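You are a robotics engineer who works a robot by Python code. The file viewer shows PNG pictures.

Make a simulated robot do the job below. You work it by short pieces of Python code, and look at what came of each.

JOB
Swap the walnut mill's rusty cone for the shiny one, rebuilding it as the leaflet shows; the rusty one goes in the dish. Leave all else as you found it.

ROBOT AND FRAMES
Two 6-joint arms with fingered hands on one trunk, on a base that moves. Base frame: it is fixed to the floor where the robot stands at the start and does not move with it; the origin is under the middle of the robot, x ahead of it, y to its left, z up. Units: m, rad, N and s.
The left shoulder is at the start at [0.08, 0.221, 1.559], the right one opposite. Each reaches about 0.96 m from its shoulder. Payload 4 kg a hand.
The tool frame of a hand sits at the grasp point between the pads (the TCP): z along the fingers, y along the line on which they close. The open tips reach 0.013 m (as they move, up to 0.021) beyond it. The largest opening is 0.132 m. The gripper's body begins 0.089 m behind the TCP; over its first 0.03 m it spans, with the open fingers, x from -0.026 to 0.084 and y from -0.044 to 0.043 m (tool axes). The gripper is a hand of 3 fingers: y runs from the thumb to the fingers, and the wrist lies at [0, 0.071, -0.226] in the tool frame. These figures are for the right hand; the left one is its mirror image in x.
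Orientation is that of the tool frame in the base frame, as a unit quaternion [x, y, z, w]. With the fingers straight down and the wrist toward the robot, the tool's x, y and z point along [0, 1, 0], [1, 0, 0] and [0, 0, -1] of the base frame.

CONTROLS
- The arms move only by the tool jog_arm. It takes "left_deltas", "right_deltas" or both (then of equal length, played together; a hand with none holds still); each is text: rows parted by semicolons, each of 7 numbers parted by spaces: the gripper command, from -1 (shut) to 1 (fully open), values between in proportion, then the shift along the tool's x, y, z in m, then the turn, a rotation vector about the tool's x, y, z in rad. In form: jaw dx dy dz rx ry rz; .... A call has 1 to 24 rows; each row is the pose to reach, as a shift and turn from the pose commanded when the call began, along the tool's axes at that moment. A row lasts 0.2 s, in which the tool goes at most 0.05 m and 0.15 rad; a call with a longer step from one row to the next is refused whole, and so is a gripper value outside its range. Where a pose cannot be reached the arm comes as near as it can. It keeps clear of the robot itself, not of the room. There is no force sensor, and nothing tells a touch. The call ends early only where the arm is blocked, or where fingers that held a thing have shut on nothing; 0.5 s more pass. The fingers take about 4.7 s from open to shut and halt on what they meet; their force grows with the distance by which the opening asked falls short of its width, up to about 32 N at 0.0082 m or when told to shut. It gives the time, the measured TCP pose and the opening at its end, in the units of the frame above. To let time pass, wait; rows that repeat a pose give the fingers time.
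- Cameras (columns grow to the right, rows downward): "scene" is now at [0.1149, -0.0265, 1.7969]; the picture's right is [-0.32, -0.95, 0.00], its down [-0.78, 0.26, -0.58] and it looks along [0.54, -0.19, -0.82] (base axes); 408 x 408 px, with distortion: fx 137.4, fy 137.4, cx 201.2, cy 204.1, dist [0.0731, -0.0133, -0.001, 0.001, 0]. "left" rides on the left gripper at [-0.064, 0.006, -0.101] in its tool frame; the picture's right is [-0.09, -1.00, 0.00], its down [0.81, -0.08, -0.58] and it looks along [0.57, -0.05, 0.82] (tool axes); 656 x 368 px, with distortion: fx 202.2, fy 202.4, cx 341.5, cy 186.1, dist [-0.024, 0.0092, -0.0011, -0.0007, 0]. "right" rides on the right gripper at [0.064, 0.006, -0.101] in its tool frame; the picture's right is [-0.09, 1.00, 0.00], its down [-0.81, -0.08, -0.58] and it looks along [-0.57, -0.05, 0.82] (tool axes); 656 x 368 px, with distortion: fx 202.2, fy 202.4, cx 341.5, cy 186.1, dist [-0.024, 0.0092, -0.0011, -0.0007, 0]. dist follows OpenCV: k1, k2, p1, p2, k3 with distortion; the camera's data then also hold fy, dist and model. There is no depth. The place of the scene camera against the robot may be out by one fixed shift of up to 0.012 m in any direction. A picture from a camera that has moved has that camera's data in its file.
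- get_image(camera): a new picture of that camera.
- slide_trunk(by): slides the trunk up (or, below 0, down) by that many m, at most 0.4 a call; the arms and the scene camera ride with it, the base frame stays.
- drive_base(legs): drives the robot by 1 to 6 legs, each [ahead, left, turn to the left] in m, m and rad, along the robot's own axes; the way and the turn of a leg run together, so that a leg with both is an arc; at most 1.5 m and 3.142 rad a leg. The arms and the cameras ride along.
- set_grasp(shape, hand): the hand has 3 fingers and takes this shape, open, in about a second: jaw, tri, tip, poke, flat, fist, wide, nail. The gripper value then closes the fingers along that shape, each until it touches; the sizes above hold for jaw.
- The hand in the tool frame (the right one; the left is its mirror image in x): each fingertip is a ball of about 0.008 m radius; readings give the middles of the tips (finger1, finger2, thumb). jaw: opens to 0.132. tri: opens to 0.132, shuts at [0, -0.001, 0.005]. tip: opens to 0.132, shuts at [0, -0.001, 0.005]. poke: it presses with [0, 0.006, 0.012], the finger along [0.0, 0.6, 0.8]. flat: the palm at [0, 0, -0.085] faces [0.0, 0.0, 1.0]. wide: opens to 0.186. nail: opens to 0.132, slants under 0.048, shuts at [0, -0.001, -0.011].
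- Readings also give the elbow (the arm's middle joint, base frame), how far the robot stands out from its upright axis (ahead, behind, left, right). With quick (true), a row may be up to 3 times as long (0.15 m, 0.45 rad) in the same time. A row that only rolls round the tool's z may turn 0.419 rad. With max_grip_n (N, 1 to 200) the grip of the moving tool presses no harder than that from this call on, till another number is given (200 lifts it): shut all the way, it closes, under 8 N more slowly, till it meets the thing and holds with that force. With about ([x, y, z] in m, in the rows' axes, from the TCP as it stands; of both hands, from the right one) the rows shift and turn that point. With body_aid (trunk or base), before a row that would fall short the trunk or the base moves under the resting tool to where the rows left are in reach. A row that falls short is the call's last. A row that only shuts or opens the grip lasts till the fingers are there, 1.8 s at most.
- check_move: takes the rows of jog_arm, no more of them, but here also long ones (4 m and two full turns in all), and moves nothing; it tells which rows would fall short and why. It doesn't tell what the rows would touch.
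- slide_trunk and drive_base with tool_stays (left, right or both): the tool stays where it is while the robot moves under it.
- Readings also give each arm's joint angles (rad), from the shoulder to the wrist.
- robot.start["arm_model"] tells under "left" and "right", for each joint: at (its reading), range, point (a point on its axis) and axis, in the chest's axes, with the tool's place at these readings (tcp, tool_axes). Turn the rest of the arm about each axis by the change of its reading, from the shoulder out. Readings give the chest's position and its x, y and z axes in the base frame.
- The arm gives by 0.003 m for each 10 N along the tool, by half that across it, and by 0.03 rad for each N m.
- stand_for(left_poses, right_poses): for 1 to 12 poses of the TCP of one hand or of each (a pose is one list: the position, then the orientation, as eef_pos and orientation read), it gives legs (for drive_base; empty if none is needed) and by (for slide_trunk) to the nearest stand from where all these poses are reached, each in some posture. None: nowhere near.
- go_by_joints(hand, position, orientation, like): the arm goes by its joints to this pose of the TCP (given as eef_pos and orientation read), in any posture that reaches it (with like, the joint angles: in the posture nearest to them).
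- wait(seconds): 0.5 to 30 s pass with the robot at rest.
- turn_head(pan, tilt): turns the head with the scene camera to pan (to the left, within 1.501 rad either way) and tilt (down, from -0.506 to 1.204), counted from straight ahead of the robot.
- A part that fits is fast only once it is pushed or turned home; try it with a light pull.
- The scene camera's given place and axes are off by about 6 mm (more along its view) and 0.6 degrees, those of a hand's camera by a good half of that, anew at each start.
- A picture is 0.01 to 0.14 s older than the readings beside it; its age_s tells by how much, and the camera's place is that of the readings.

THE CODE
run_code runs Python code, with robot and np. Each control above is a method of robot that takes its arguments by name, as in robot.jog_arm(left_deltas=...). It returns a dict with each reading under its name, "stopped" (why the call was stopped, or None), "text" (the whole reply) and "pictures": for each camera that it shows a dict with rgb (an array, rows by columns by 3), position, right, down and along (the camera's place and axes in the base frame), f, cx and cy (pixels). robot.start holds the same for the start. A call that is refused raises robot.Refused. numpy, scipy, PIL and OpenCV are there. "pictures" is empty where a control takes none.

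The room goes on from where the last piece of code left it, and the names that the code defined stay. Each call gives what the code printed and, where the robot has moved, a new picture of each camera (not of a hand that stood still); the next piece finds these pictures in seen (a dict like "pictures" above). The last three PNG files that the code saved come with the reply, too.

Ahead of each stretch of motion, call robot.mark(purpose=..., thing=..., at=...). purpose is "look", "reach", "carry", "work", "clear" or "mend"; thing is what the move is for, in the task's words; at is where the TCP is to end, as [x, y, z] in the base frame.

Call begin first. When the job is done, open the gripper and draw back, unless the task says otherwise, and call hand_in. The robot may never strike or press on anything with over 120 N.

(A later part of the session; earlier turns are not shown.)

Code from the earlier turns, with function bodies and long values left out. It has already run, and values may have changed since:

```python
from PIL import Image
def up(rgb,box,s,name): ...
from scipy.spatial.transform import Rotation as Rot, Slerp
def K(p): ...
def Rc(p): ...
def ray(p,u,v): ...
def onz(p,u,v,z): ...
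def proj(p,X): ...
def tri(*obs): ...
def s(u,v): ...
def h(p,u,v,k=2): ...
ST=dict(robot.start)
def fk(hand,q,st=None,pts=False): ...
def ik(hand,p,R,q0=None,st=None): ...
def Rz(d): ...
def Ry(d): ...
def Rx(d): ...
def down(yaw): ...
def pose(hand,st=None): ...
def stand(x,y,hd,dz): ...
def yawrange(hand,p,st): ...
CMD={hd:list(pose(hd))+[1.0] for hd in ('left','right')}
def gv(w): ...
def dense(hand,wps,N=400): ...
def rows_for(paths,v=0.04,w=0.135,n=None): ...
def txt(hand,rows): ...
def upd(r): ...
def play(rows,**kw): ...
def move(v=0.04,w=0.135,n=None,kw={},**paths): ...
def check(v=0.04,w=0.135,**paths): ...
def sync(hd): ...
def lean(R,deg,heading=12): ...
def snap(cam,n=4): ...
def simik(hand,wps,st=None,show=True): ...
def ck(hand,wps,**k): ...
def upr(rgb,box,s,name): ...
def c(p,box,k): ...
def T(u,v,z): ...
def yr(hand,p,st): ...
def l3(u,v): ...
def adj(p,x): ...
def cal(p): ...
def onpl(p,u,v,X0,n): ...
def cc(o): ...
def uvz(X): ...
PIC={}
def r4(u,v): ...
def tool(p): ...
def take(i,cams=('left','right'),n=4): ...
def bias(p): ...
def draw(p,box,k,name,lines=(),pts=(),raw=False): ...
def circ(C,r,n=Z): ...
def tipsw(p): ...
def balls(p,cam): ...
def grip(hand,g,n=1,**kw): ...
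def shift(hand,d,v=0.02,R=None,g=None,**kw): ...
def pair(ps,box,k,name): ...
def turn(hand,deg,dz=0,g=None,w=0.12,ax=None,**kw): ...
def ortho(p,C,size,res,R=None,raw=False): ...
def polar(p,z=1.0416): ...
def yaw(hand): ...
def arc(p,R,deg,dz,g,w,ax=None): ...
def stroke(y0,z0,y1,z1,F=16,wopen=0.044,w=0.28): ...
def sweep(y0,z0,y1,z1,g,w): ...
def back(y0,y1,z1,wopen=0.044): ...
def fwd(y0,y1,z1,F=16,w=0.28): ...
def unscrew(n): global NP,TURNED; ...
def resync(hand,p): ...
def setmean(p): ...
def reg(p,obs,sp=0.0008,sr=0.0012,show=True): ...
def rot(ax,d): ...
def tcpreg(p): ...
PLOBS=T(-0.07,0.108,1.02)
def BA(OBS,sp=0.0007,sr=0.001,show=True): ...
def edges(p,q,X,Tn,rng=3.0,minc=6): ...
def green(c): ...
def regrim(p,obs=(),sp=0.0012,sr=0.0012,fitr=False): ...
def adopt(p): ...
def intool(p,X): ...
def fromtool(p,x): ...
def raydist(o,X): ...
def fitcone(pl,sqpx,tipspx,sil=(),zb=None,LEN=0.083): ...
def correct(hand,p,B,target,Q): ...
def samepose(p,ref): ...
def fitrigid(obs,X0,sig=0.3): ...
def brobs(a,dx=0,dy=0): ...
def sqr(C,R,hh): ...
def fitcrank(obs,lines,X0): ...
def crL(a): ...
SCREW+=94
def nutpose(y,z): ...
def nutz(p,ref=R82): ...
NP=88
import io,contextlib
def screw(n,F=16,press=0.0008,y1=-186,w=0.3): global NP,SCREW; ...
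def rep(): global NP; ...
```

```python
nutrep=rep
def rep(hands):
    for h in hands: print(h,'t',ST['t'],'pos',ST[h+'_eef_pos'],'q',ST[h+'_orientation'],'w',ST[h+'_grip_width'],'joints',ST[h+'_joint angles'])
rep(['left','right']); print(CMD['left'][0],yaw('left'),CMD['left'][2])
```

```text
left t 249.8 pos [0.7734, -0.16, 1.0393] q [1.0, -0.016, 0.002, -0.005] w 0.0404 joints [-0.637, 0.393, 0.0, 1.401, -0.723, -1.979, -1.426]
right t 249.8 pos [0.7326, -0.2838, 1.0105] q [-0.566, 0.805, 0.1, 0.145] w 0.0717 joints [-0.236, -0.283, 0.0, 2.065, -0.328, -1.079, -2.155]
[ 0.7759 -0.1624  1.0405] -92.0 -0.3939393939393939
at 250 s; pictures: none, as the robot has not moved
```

```python
La,Ra=nutrep()
fwd(-92,-132,1.0396,F=20,w=0.15); SCREW+=40; Lb,Rb=nutrep()
pair([La,Lb],(300,135,375,210),10,'a.png')
import PIL.Image
PIL.Image.fromarray(np.vstack([polar(La),polar(Lb)]).clip(0,255).astype(np.uint8)).save('b.png')
pair([R107,Rb],(220,60,480,330),3,'c.png')
```

```text
L108 1060 nut z (np.float64(1.04419), array([0.67, 0.31], dtype=float32)) tips [[-0.0124, 0.0286, 0.0053], [0.012, 0.0277, 0.0055], [-0.0001, -0.0284, 0.0034]] err [0.3 0.6 0.1] [ 0.49 -0.27  0.22]
left t 252.6 pos [0.7754, -0.1602, 1.039] q [0.935, -0.354, -0.001, -0.002] w 0.0226 joints [-0.634, 0.271, 0.0, 1.58, -0.66, -1.59, -1.991]
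[[-0.011, 0.0178, 0.0048], [0.0122, 0.0175, 0.0045], [0.0006, -0.0191, 0.0026]]
L109 1100 nut z (np.float64(1.04354), array([-0.17, -0.02], dtype=float32)) tips [[-0.011, 0.0178, 0.0048], [0.0122, 0.0175, 0.0045], [0.0006, -0.0191, 0.0026]] err [-0.4  2.7 -0.6] [0.25 0.17 0.58]
at 253 s; pictures: scene, left, a.png, b.png, c.png
```

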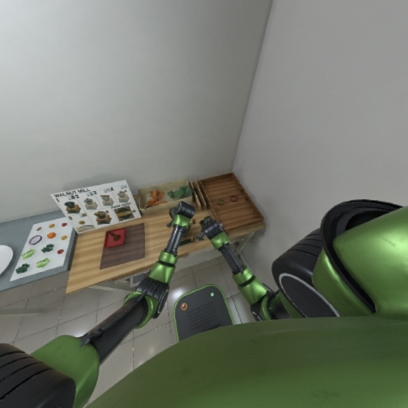

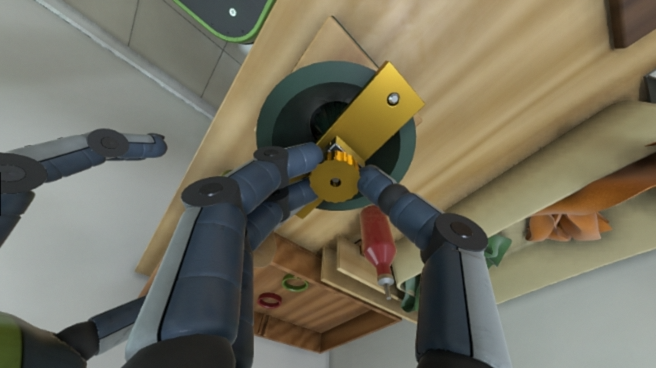

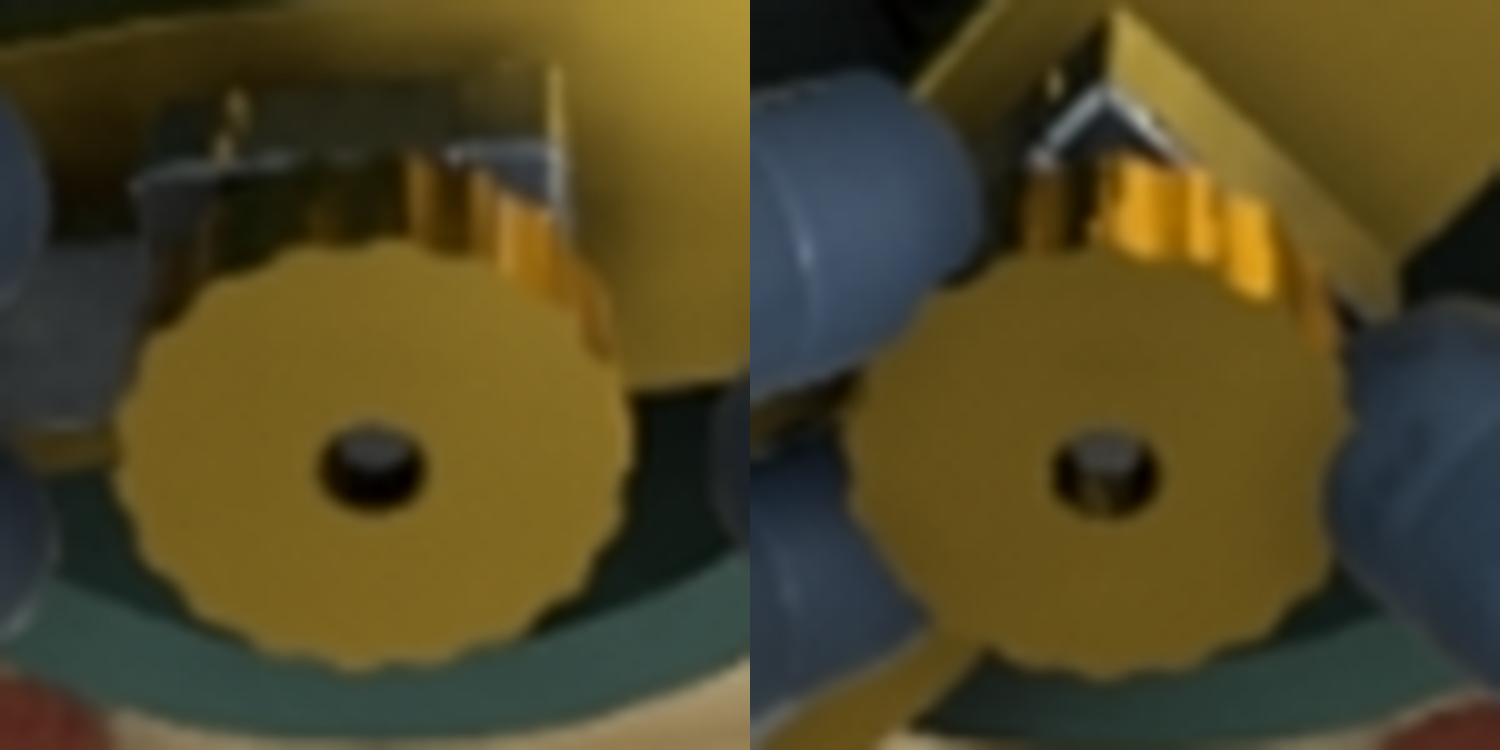

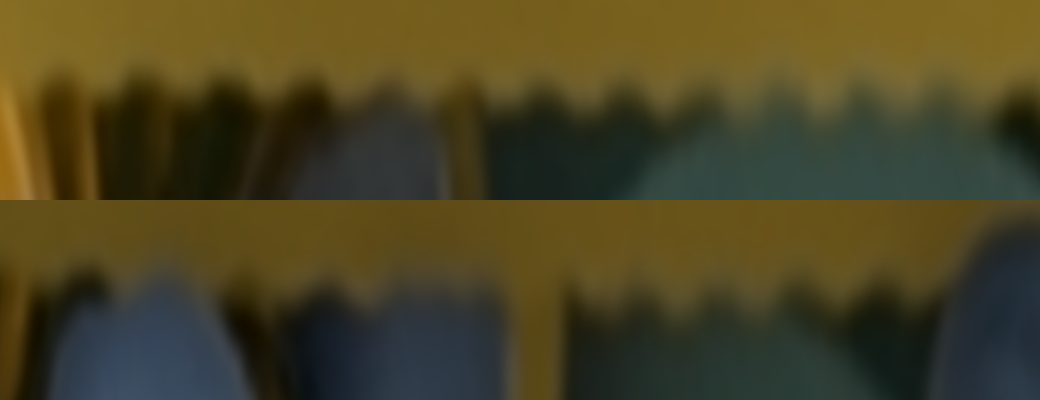

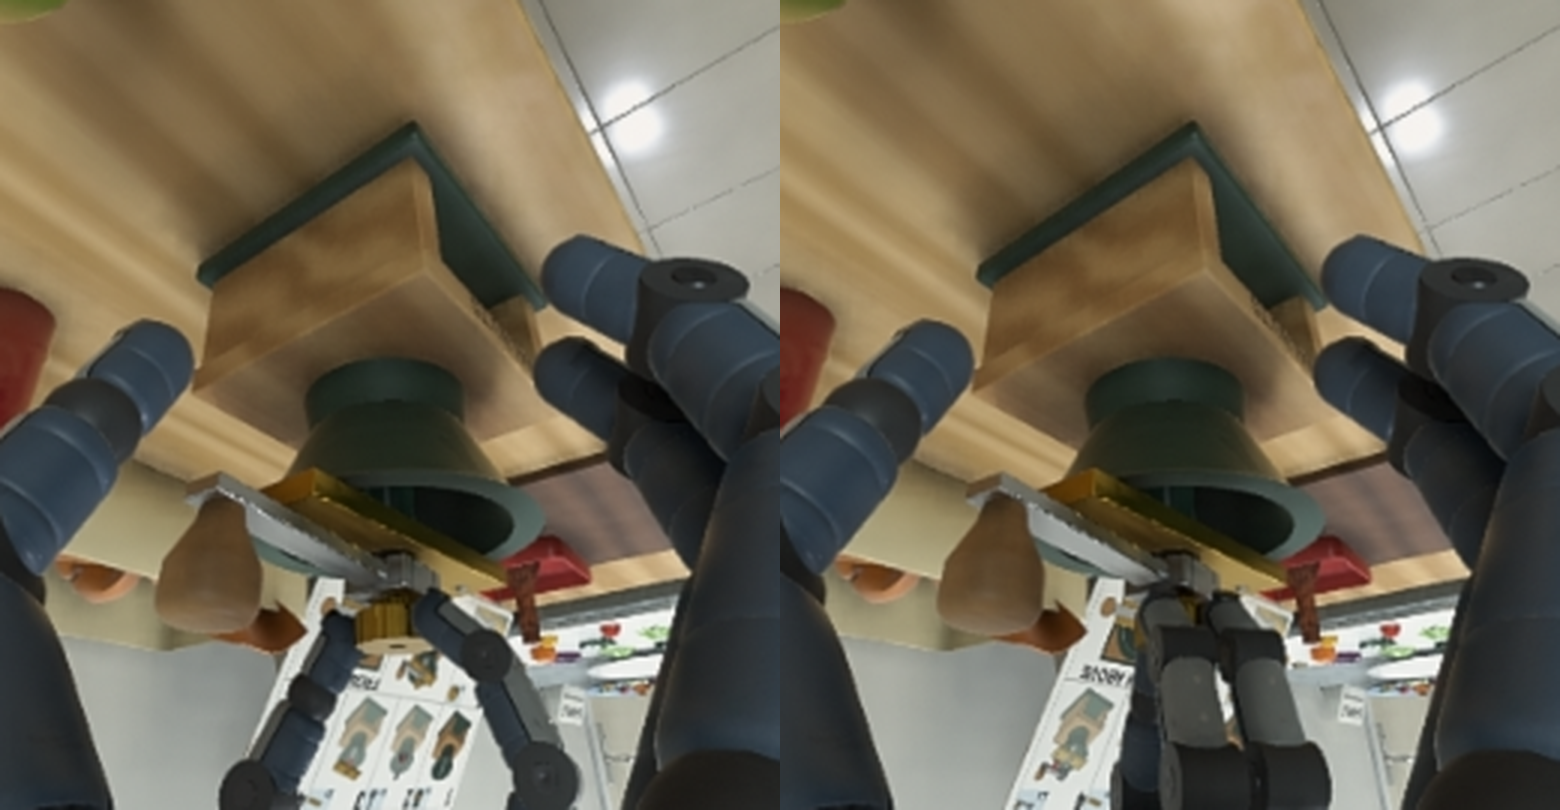

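```python
play({'left':sweep(-132,1.0396,-162,1.0396,-1,0.11)},max_grip_n=20); SCREW+=30; Lc,Rc=nutrep()
pair([Lb,Lc],(300,135,375,210),10,'a.png')
PIL.Image.fromarray(np.vstack([polar(La),polar(Lb),polar(Lc)]).clip(0,255).astype(np.uint8)).save('b.png')
pair([R107,Rc],(220,60,480,330),3,'c.png')
```

```text
left t 254.0 pos [0.7771, -0.1629, 1.0383] q [0.812, -0.584, 0.001, 0.0] w 0.0223 joints [-0.59, 0.194, 0.0, 1.686, -0.431, -1.325, -2.471]
L110 1130 nut z (np.float64(1.04023), array([0.42, 0.34], dtype=float32)) tips [[-0.0119, 0.0193, 0.0042], [0.0119, 0.0154, 0.0033], [0.0, -0.0183, 0.0026]] err [0.5 0.2 0.5] [0.04 0.12 0.45]
Traceback (most recent call last):
  File "code26", line 4, in polar
    res=0.0001;o=ortho(p,T(0,0,z),0.044,res).astype(float);n=o.shape[0]
                 ~~~~~^^^^^^^^^^^^^^^^^^^^^^
  File "code25", line 6, in ortho
    uv=proj(p if raw else cal(p),X.reshape(-1,3)).reshape(n,n,2).astype(np.float32)
                          ~~~^^^
  File "code16", line 32, in cal
    def cal(p): return adj(p,CAL[p['cam']]+p.get('dx',0))
                       ~~~^^^^^^^^^^^^^^^^^^^^^^^^^^^^^^^
  File "code16", line 29, in adj
    q=dict(p);R=Rc(p); u_,_,v_=np.linalg.svd(R);R=u_@v_
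                ~~^^^
TypeError: 'dict' object is not callable
at 254 s; pictures: scene, left, a.png
```

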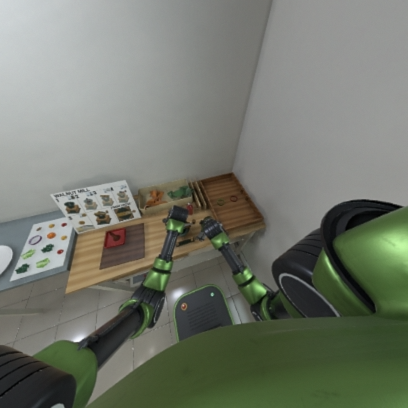

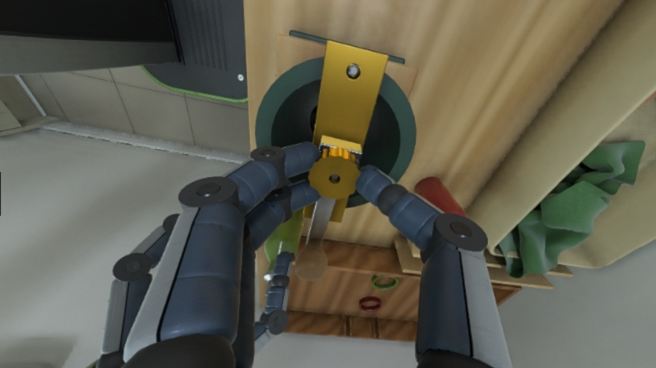

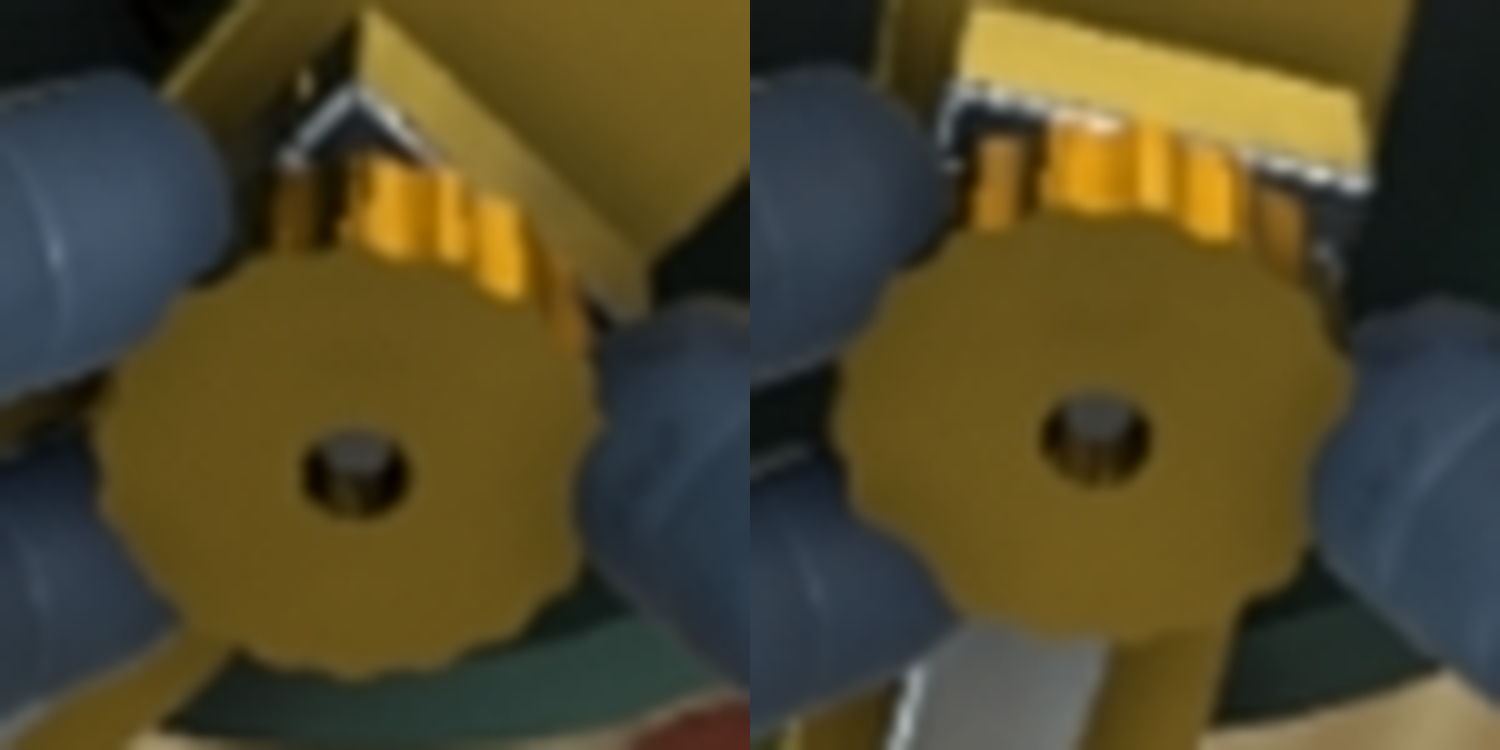

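```python
def Rc(p): return np.array([p['right'],p['down'],p['along']]).T
PIL.Image.fromarray(np.vstack([polar(L106),polar(L107),polar(L108),polar(L109),polar(L110)]).clip(0,255).astype(np.uint8)).save('b.png')
pair([R107,R110],(220,60,480,330),3,'c.png')
pair([R107,R110],(330,245,378,290),14,'a.png')
```

```text
at 254 s; pictures: b.png, c.png, a.png
```

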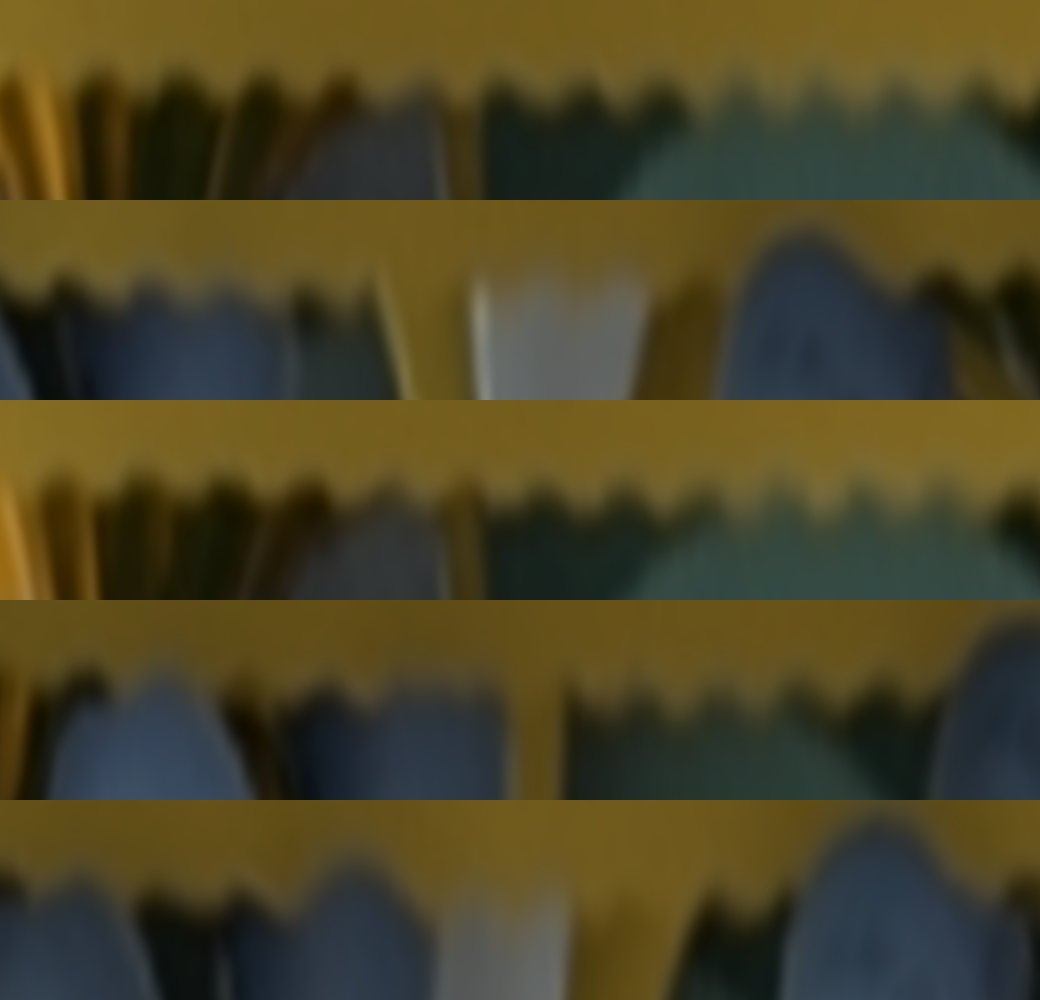

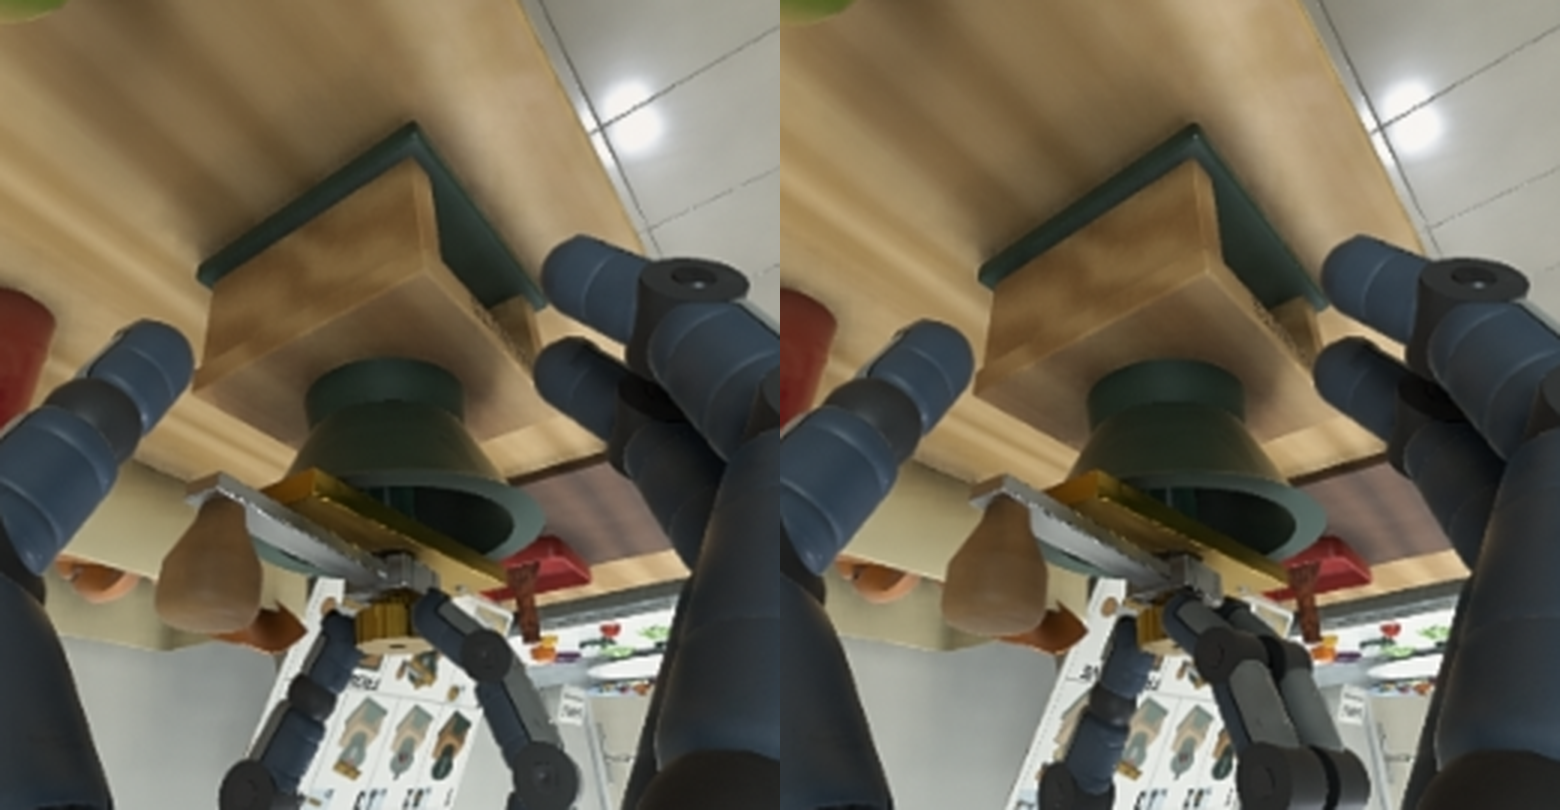

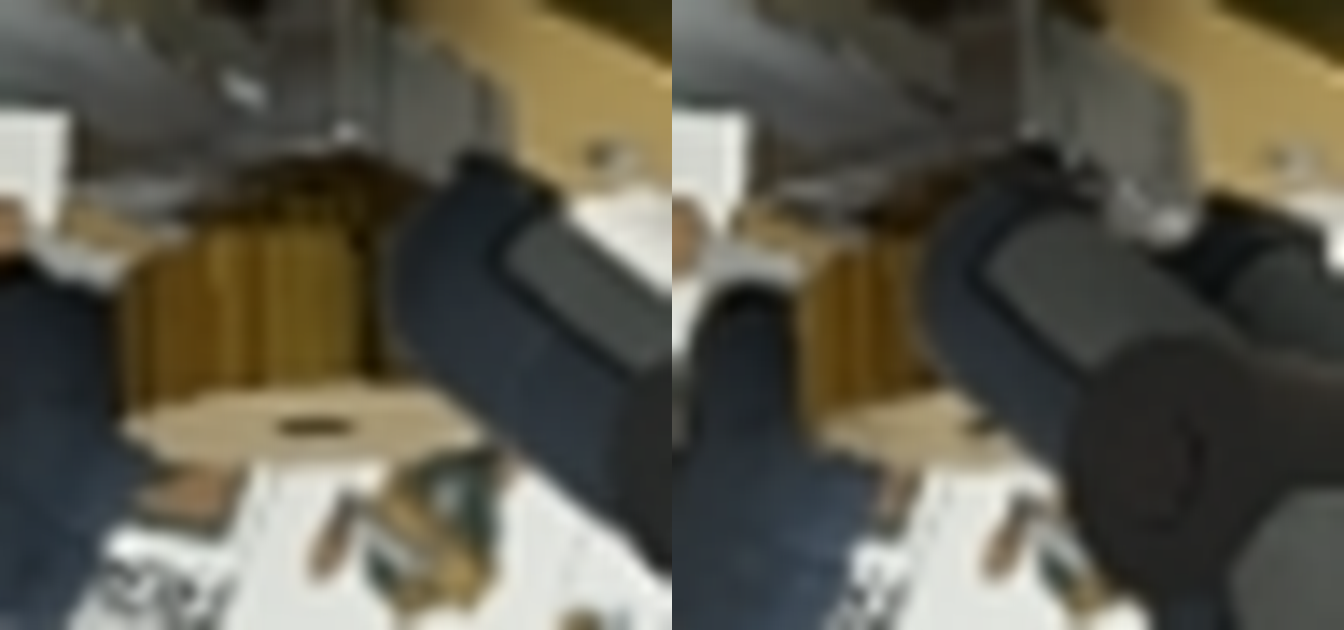

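```python
play({'left':sweep(-162,1.0396,-175,1.0396,-1,0.08)},max_grip_n=23); SCREW+=13; _=nutrep()
PIL.Image.fromarray(np.vstack([polar(L108),polar(L109),polar(L110),polar(L111)]).clip(0,255).astype(np.uint8)).save('b.png')
pair([L110,L111],(300,135,375,210),10,'c.png')
pair([R107,R111],(330,245,378,290),14,'a.png')
```

```text
left t 255.1 pos [0.7779, -0.1646, 1.038] q [0.738, -0.675, -0.001, 0.0] w 0.0224 joints [-0.56, 0.173, 0.0, 1.712, -0.279, -1.243, -2.717]
L111 1143 nut z (np.float64(1.03995), array([0.7 , 0.63], dtype=float32)) tips [[-0.0115, 0.0202, 0.0045], [0.0119, 0.0143, 0.0041], [0.0, -0.0183, 0.0026]] err [ 1.1 -2.7  1. ] [-0.08  0.17  0.16]
at 255 s; pictures: scene, left, b.png, c.png, a.png
```

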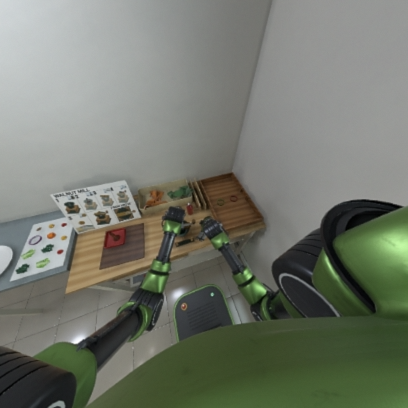

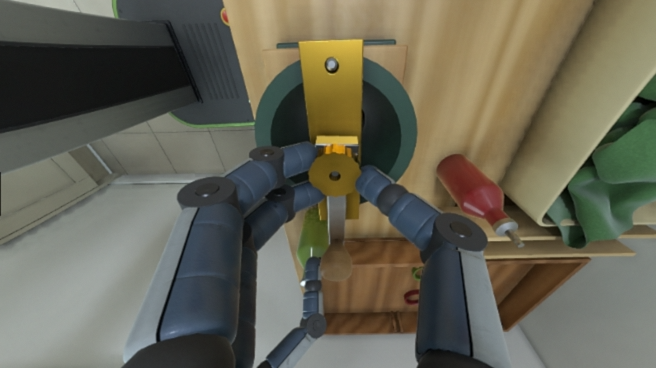

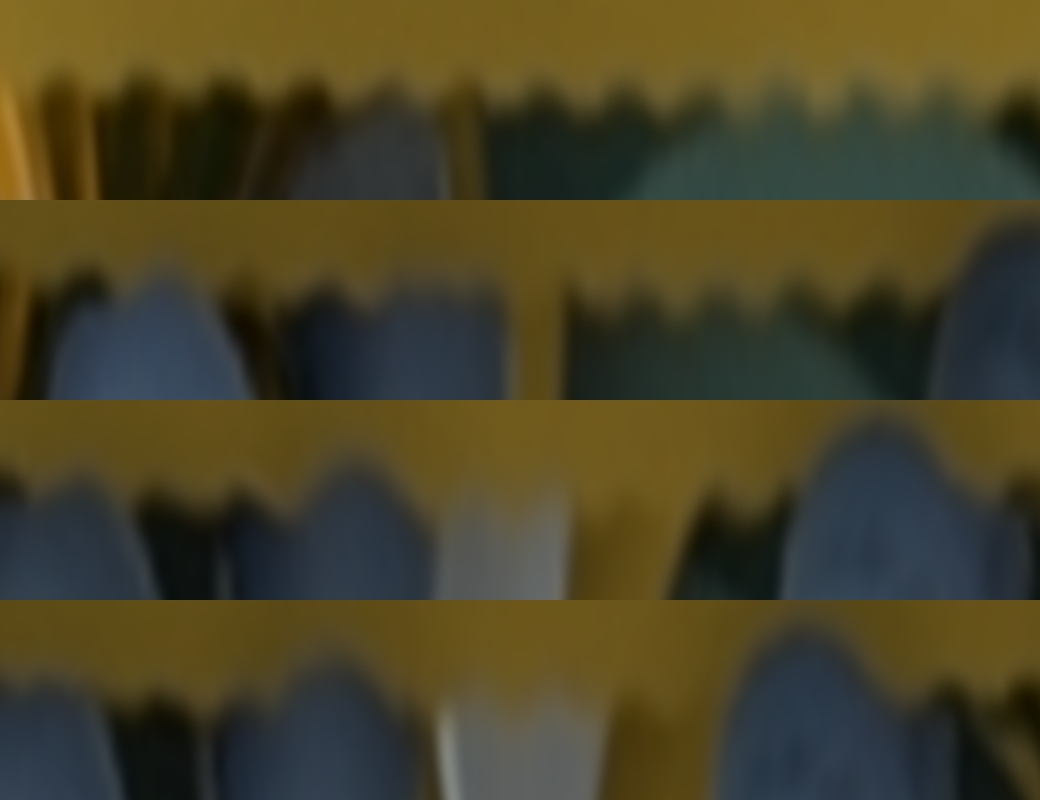

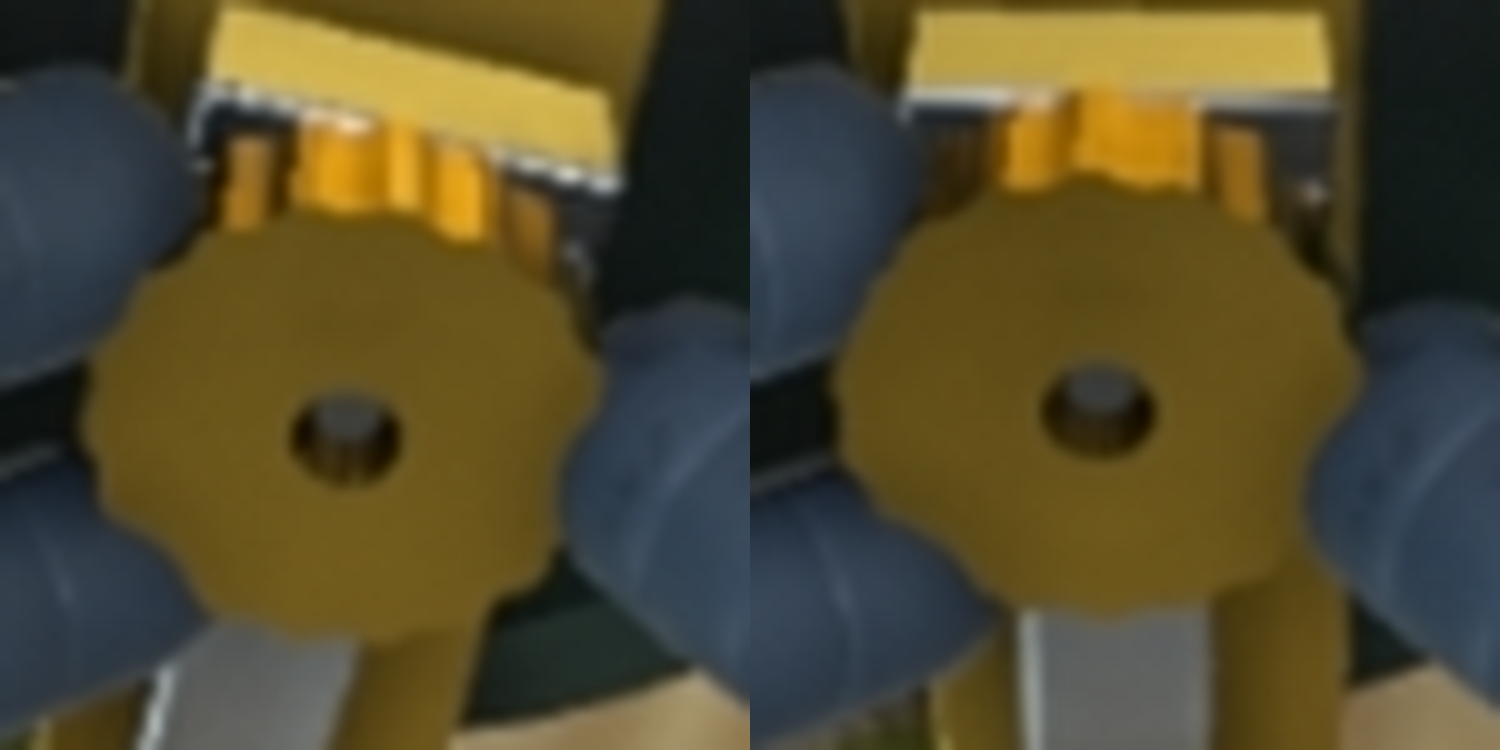

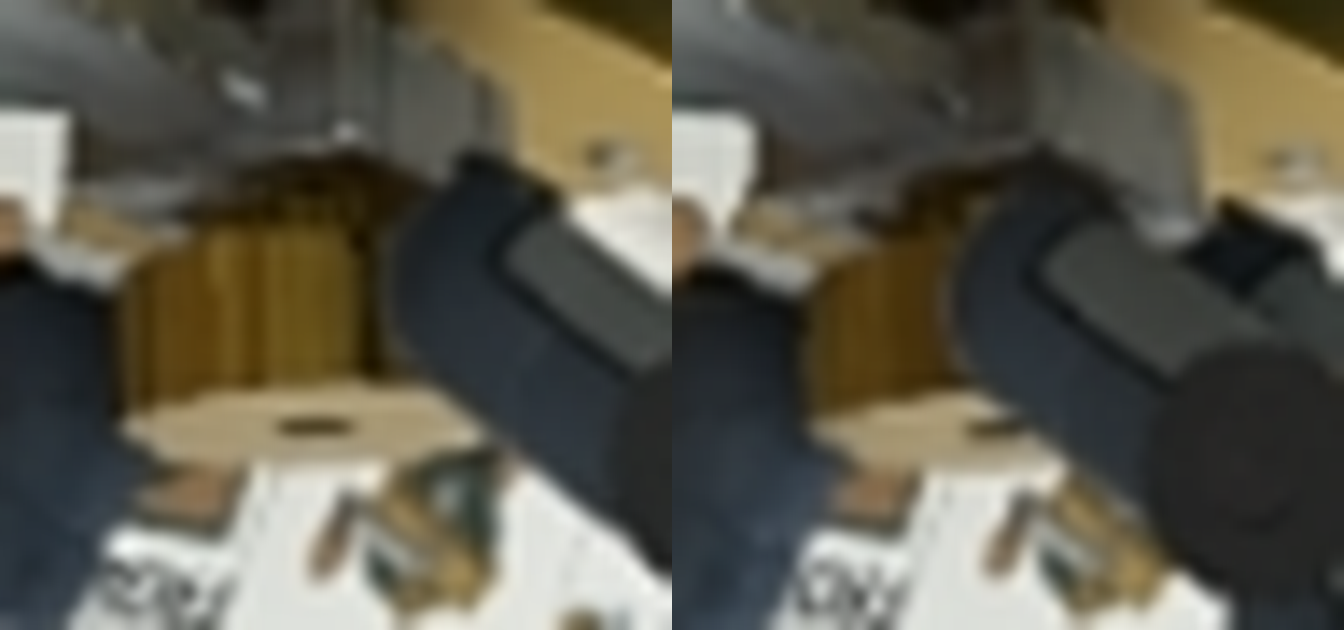

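```python
robot.mark(purpose='work',thing='brass nut',at=[float(x) for x in CMD['left'][0]+[0,0,0.0035]])
shift('left',[0,0,0.0035],v=0.01,max_grip_n=14); _=nutrep()
pair([L111,L112],(300,135,375,210),10,'c.png')
pair([R111,R112],(330,245,378,290),14,'a.png')
pair([R111,R112],(220,60,480,330),3,'b.png')
```

```text
left t 255.8 pos [0.7779, -0.1631, 1.0399] q [0.737, -0.676, 0.0, 0.001] w 0.0223 joints [-0.559, 0.171, 0.0, 1.719, -0.276, -1.248, -2.723]
L112 1143 nut z (np.float64(1.04067), array([1.25, 1.33], dtype=float32)) tips [[-0.0115, 0.0202, 0.0045], [0.0119, 0.0152, 0.004], [0.0, -0.0183, 0.0026]] err [-0.3 -1.3 -1.6] [-0.1   0.21 -0.02]
at 256 s; pictures: scene, c.png, a.png, b.png
```

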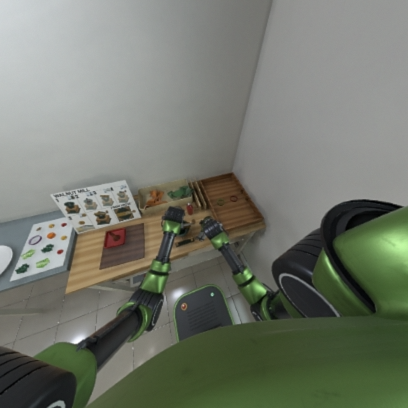

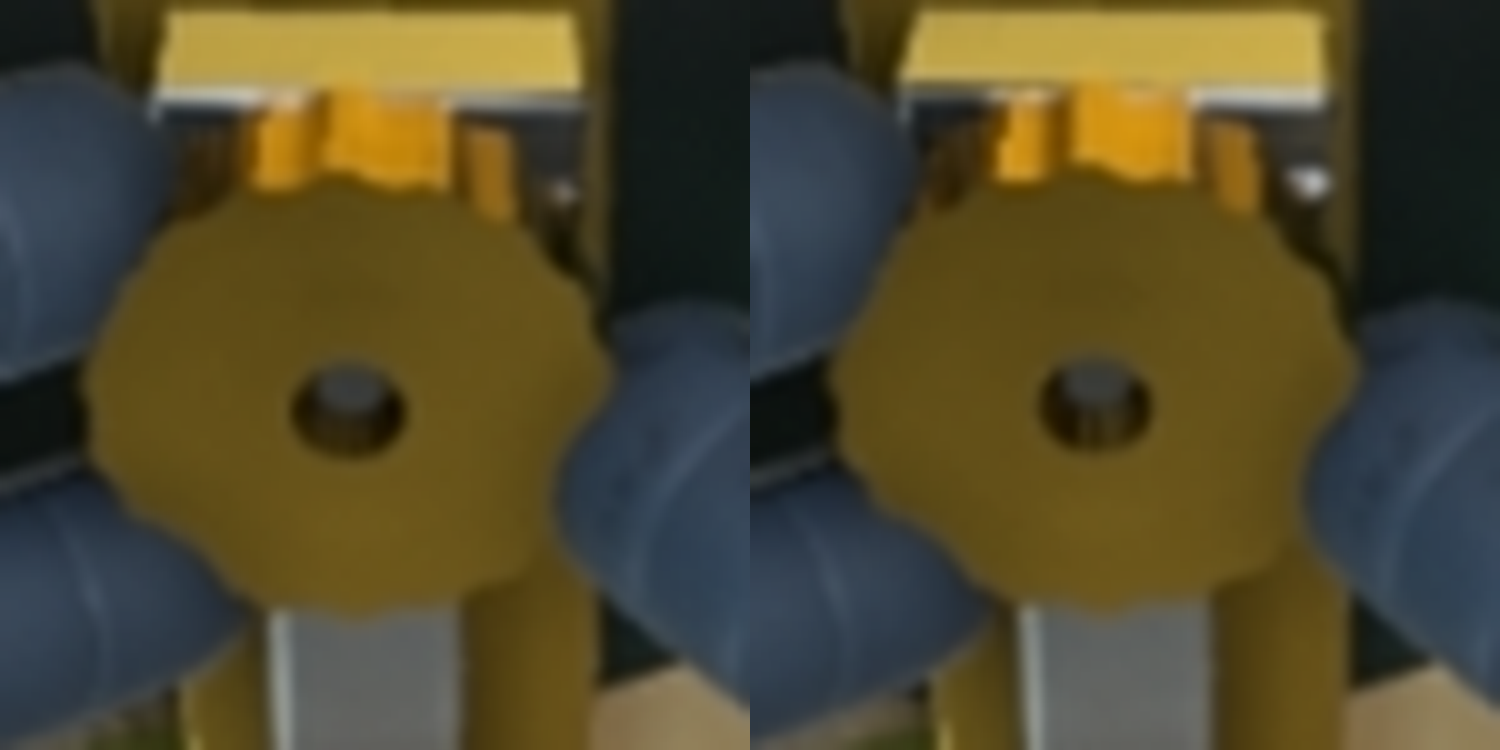

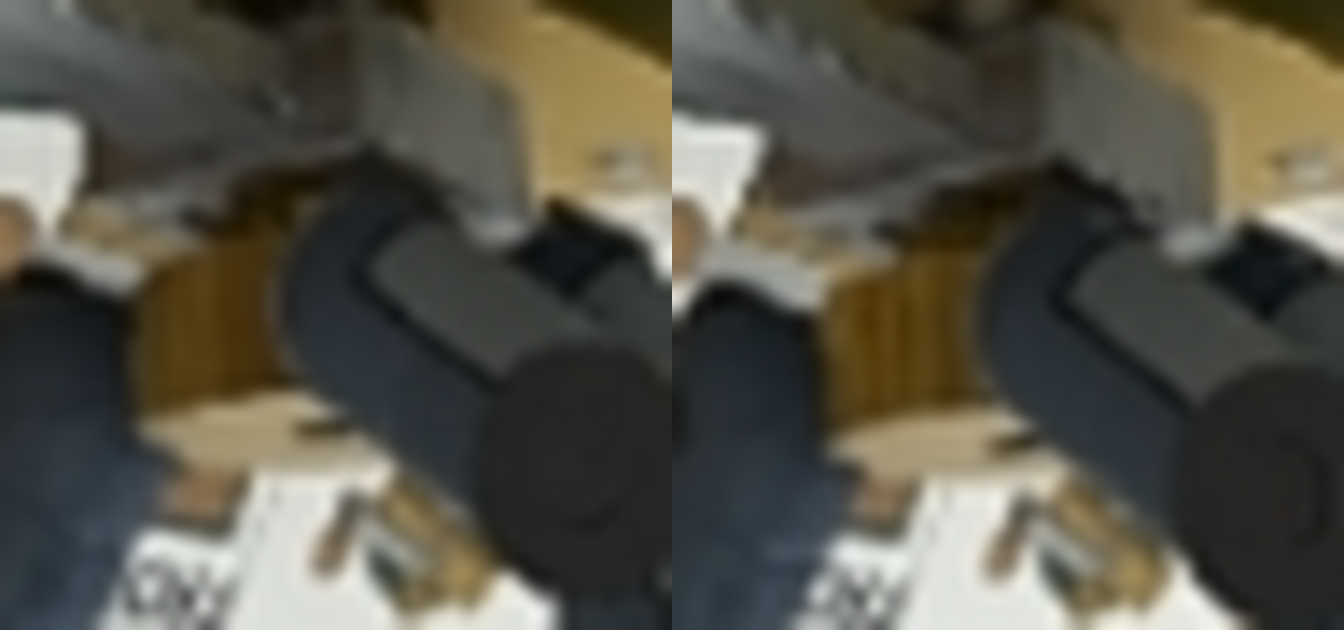

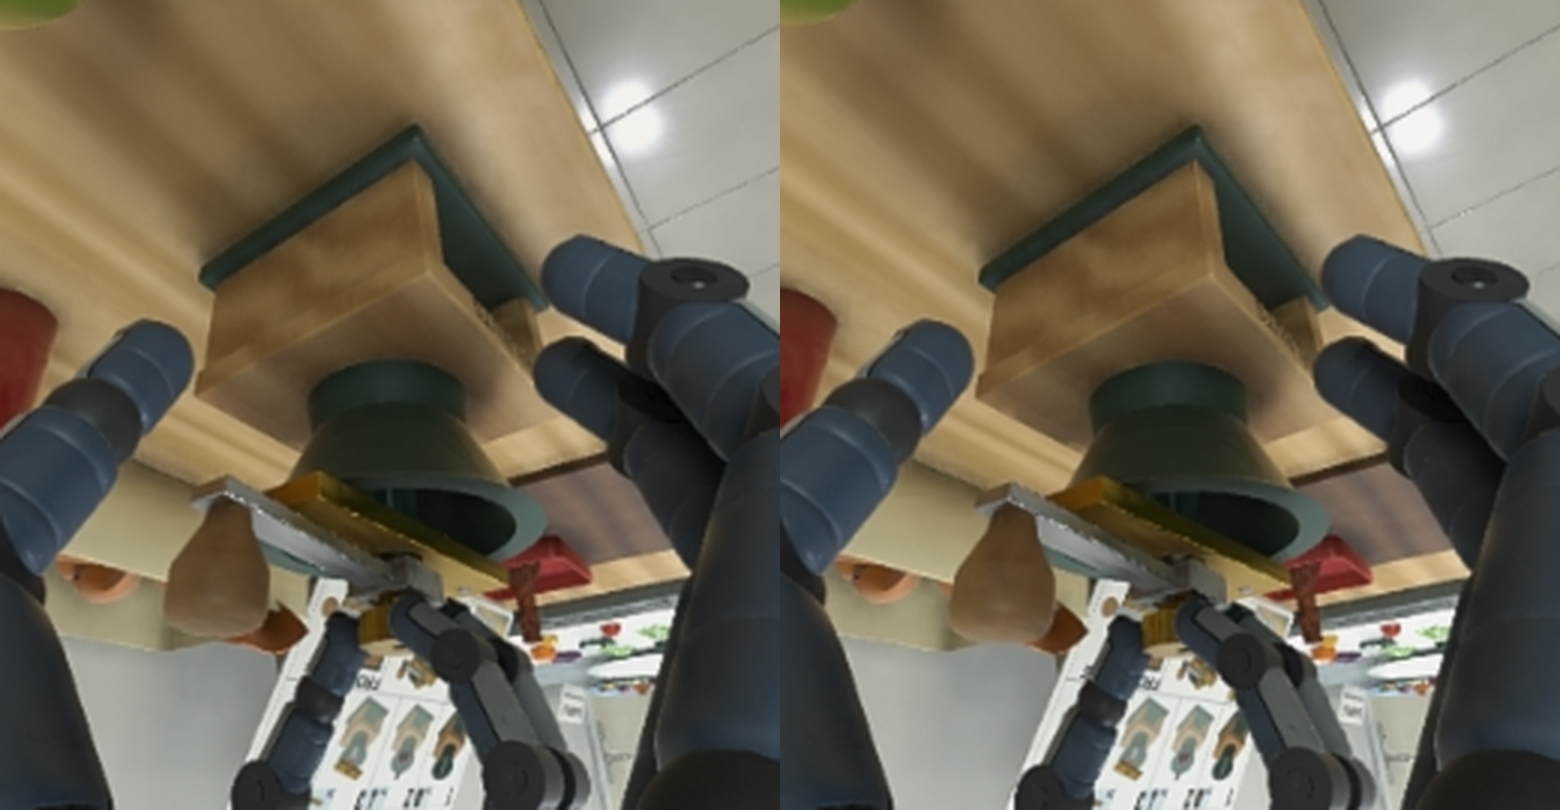

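```python
print(uvz(PLOBS), uvz(CMD['left'][0]), uvz(CMD['right'][0]), CMD['right'][2])
pL,RLnow,_=CMD['left']
WL=[(pL+[0,0,0.035],RLnow,gv(0.06)),(T(-0.03,0.03,1.105),down(-160),gv(0.09)),(T(-0.12,0.12,1.13),down(-130),1.0)]
ck('left',WL)
pR,RRnow,gR=CMD['right']
WR=[(T(-0.11,-0.115,1.05),RRnow,gR),(T(-0.16,-0.15,1.12),RRnow,1.0)]
ck('right',WR)
```

```text
[-0.0701  0.1089  1.02  ] [ 0.0018 -0.0008  1.0431] [-0.07  -0.108  1.008] 0.09090909090909083
at 256 s; pictures: scene
```

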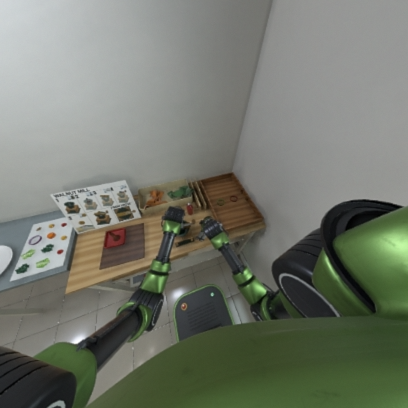

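```python
print(ck('left',WL)); print(ck('right',WR))
```

```text
(7, 'every row is in reach')
(4, 'every row is in reach')
at 256 s; pictures: scene
```

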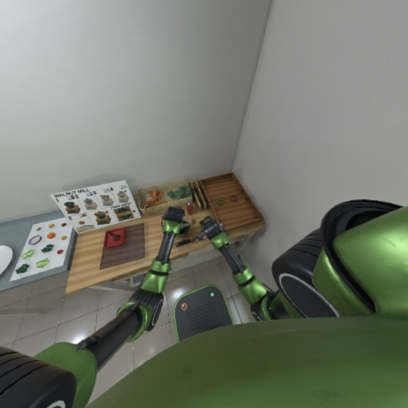

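```python
robot.mark(purpose='clear',thing='brass nut',at=[float(x) for x in WL[-1][0]])
pE=pL-[0,0,0.0025]
play({'left':[(pE,RLnow,-1),(pE,RLnow,gv(0.05))]})
move(v=0.03,left=WL)
take(113)
print(nutz(R113))
pair([R107,R113],(220,60,480,330),3,'b.png')
pair([R107,R113],(330,245,378,290),14,'a.png')
print(sorted(PIC,key=lambda s:int(''.join(c for c in s if c.isdigit()) or 0))[:30])
```

```text
left t 257.3 pos [0.7776, -0.1598, 1.0399] q [0.736, -0.677, -0.001, 0.0] w 0.0511 joints [-0.553, 0.169, 0.0, 1.719, -0.276, -1.246, -2.73]
left t 259.5 pos [0.6333, -0.0681, 1.1303] q [0.94, -0.341, 0.001, -0.003] w 0.1322 joints [-0.545, -0.065, 0.0, 2.274, -0.674, -1.834, -2.258]
L113 tcp [ 0.6344 -0.0685  1.1305] uvz [-0.1188  0.1218  1.1305] vs cmd mm [0.8 2.  0.5] deg [ 0.27 -0.19  0.07]
R113 tcp [ 0.7318 -0.2841  1.0087] uvz [-0.07   -0.1096  1.0087] vs cmd mm [ 0.4 -1.6  0.7] deg [-0.05 -0.37  0.28]
(np.float64(1.0407), array([-0.23, -0.22], dtype=float32))
['L4', 'R4', 'L5', 'R5', 'L6', 'R6', 'L7', 'R7', 'L8', 'R8', 'L9', 'R9', 'L10', 'R10', 'L11', 'R11', 'L12', 'R12', 'L13', 'R13', 'L14', 'R14', 'L15', 'R15', 'L16', 'R16', 'L17', 'R17', 'L18', 'R18']
at 259 s; pictures: scene, left, b.png, a.png
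```

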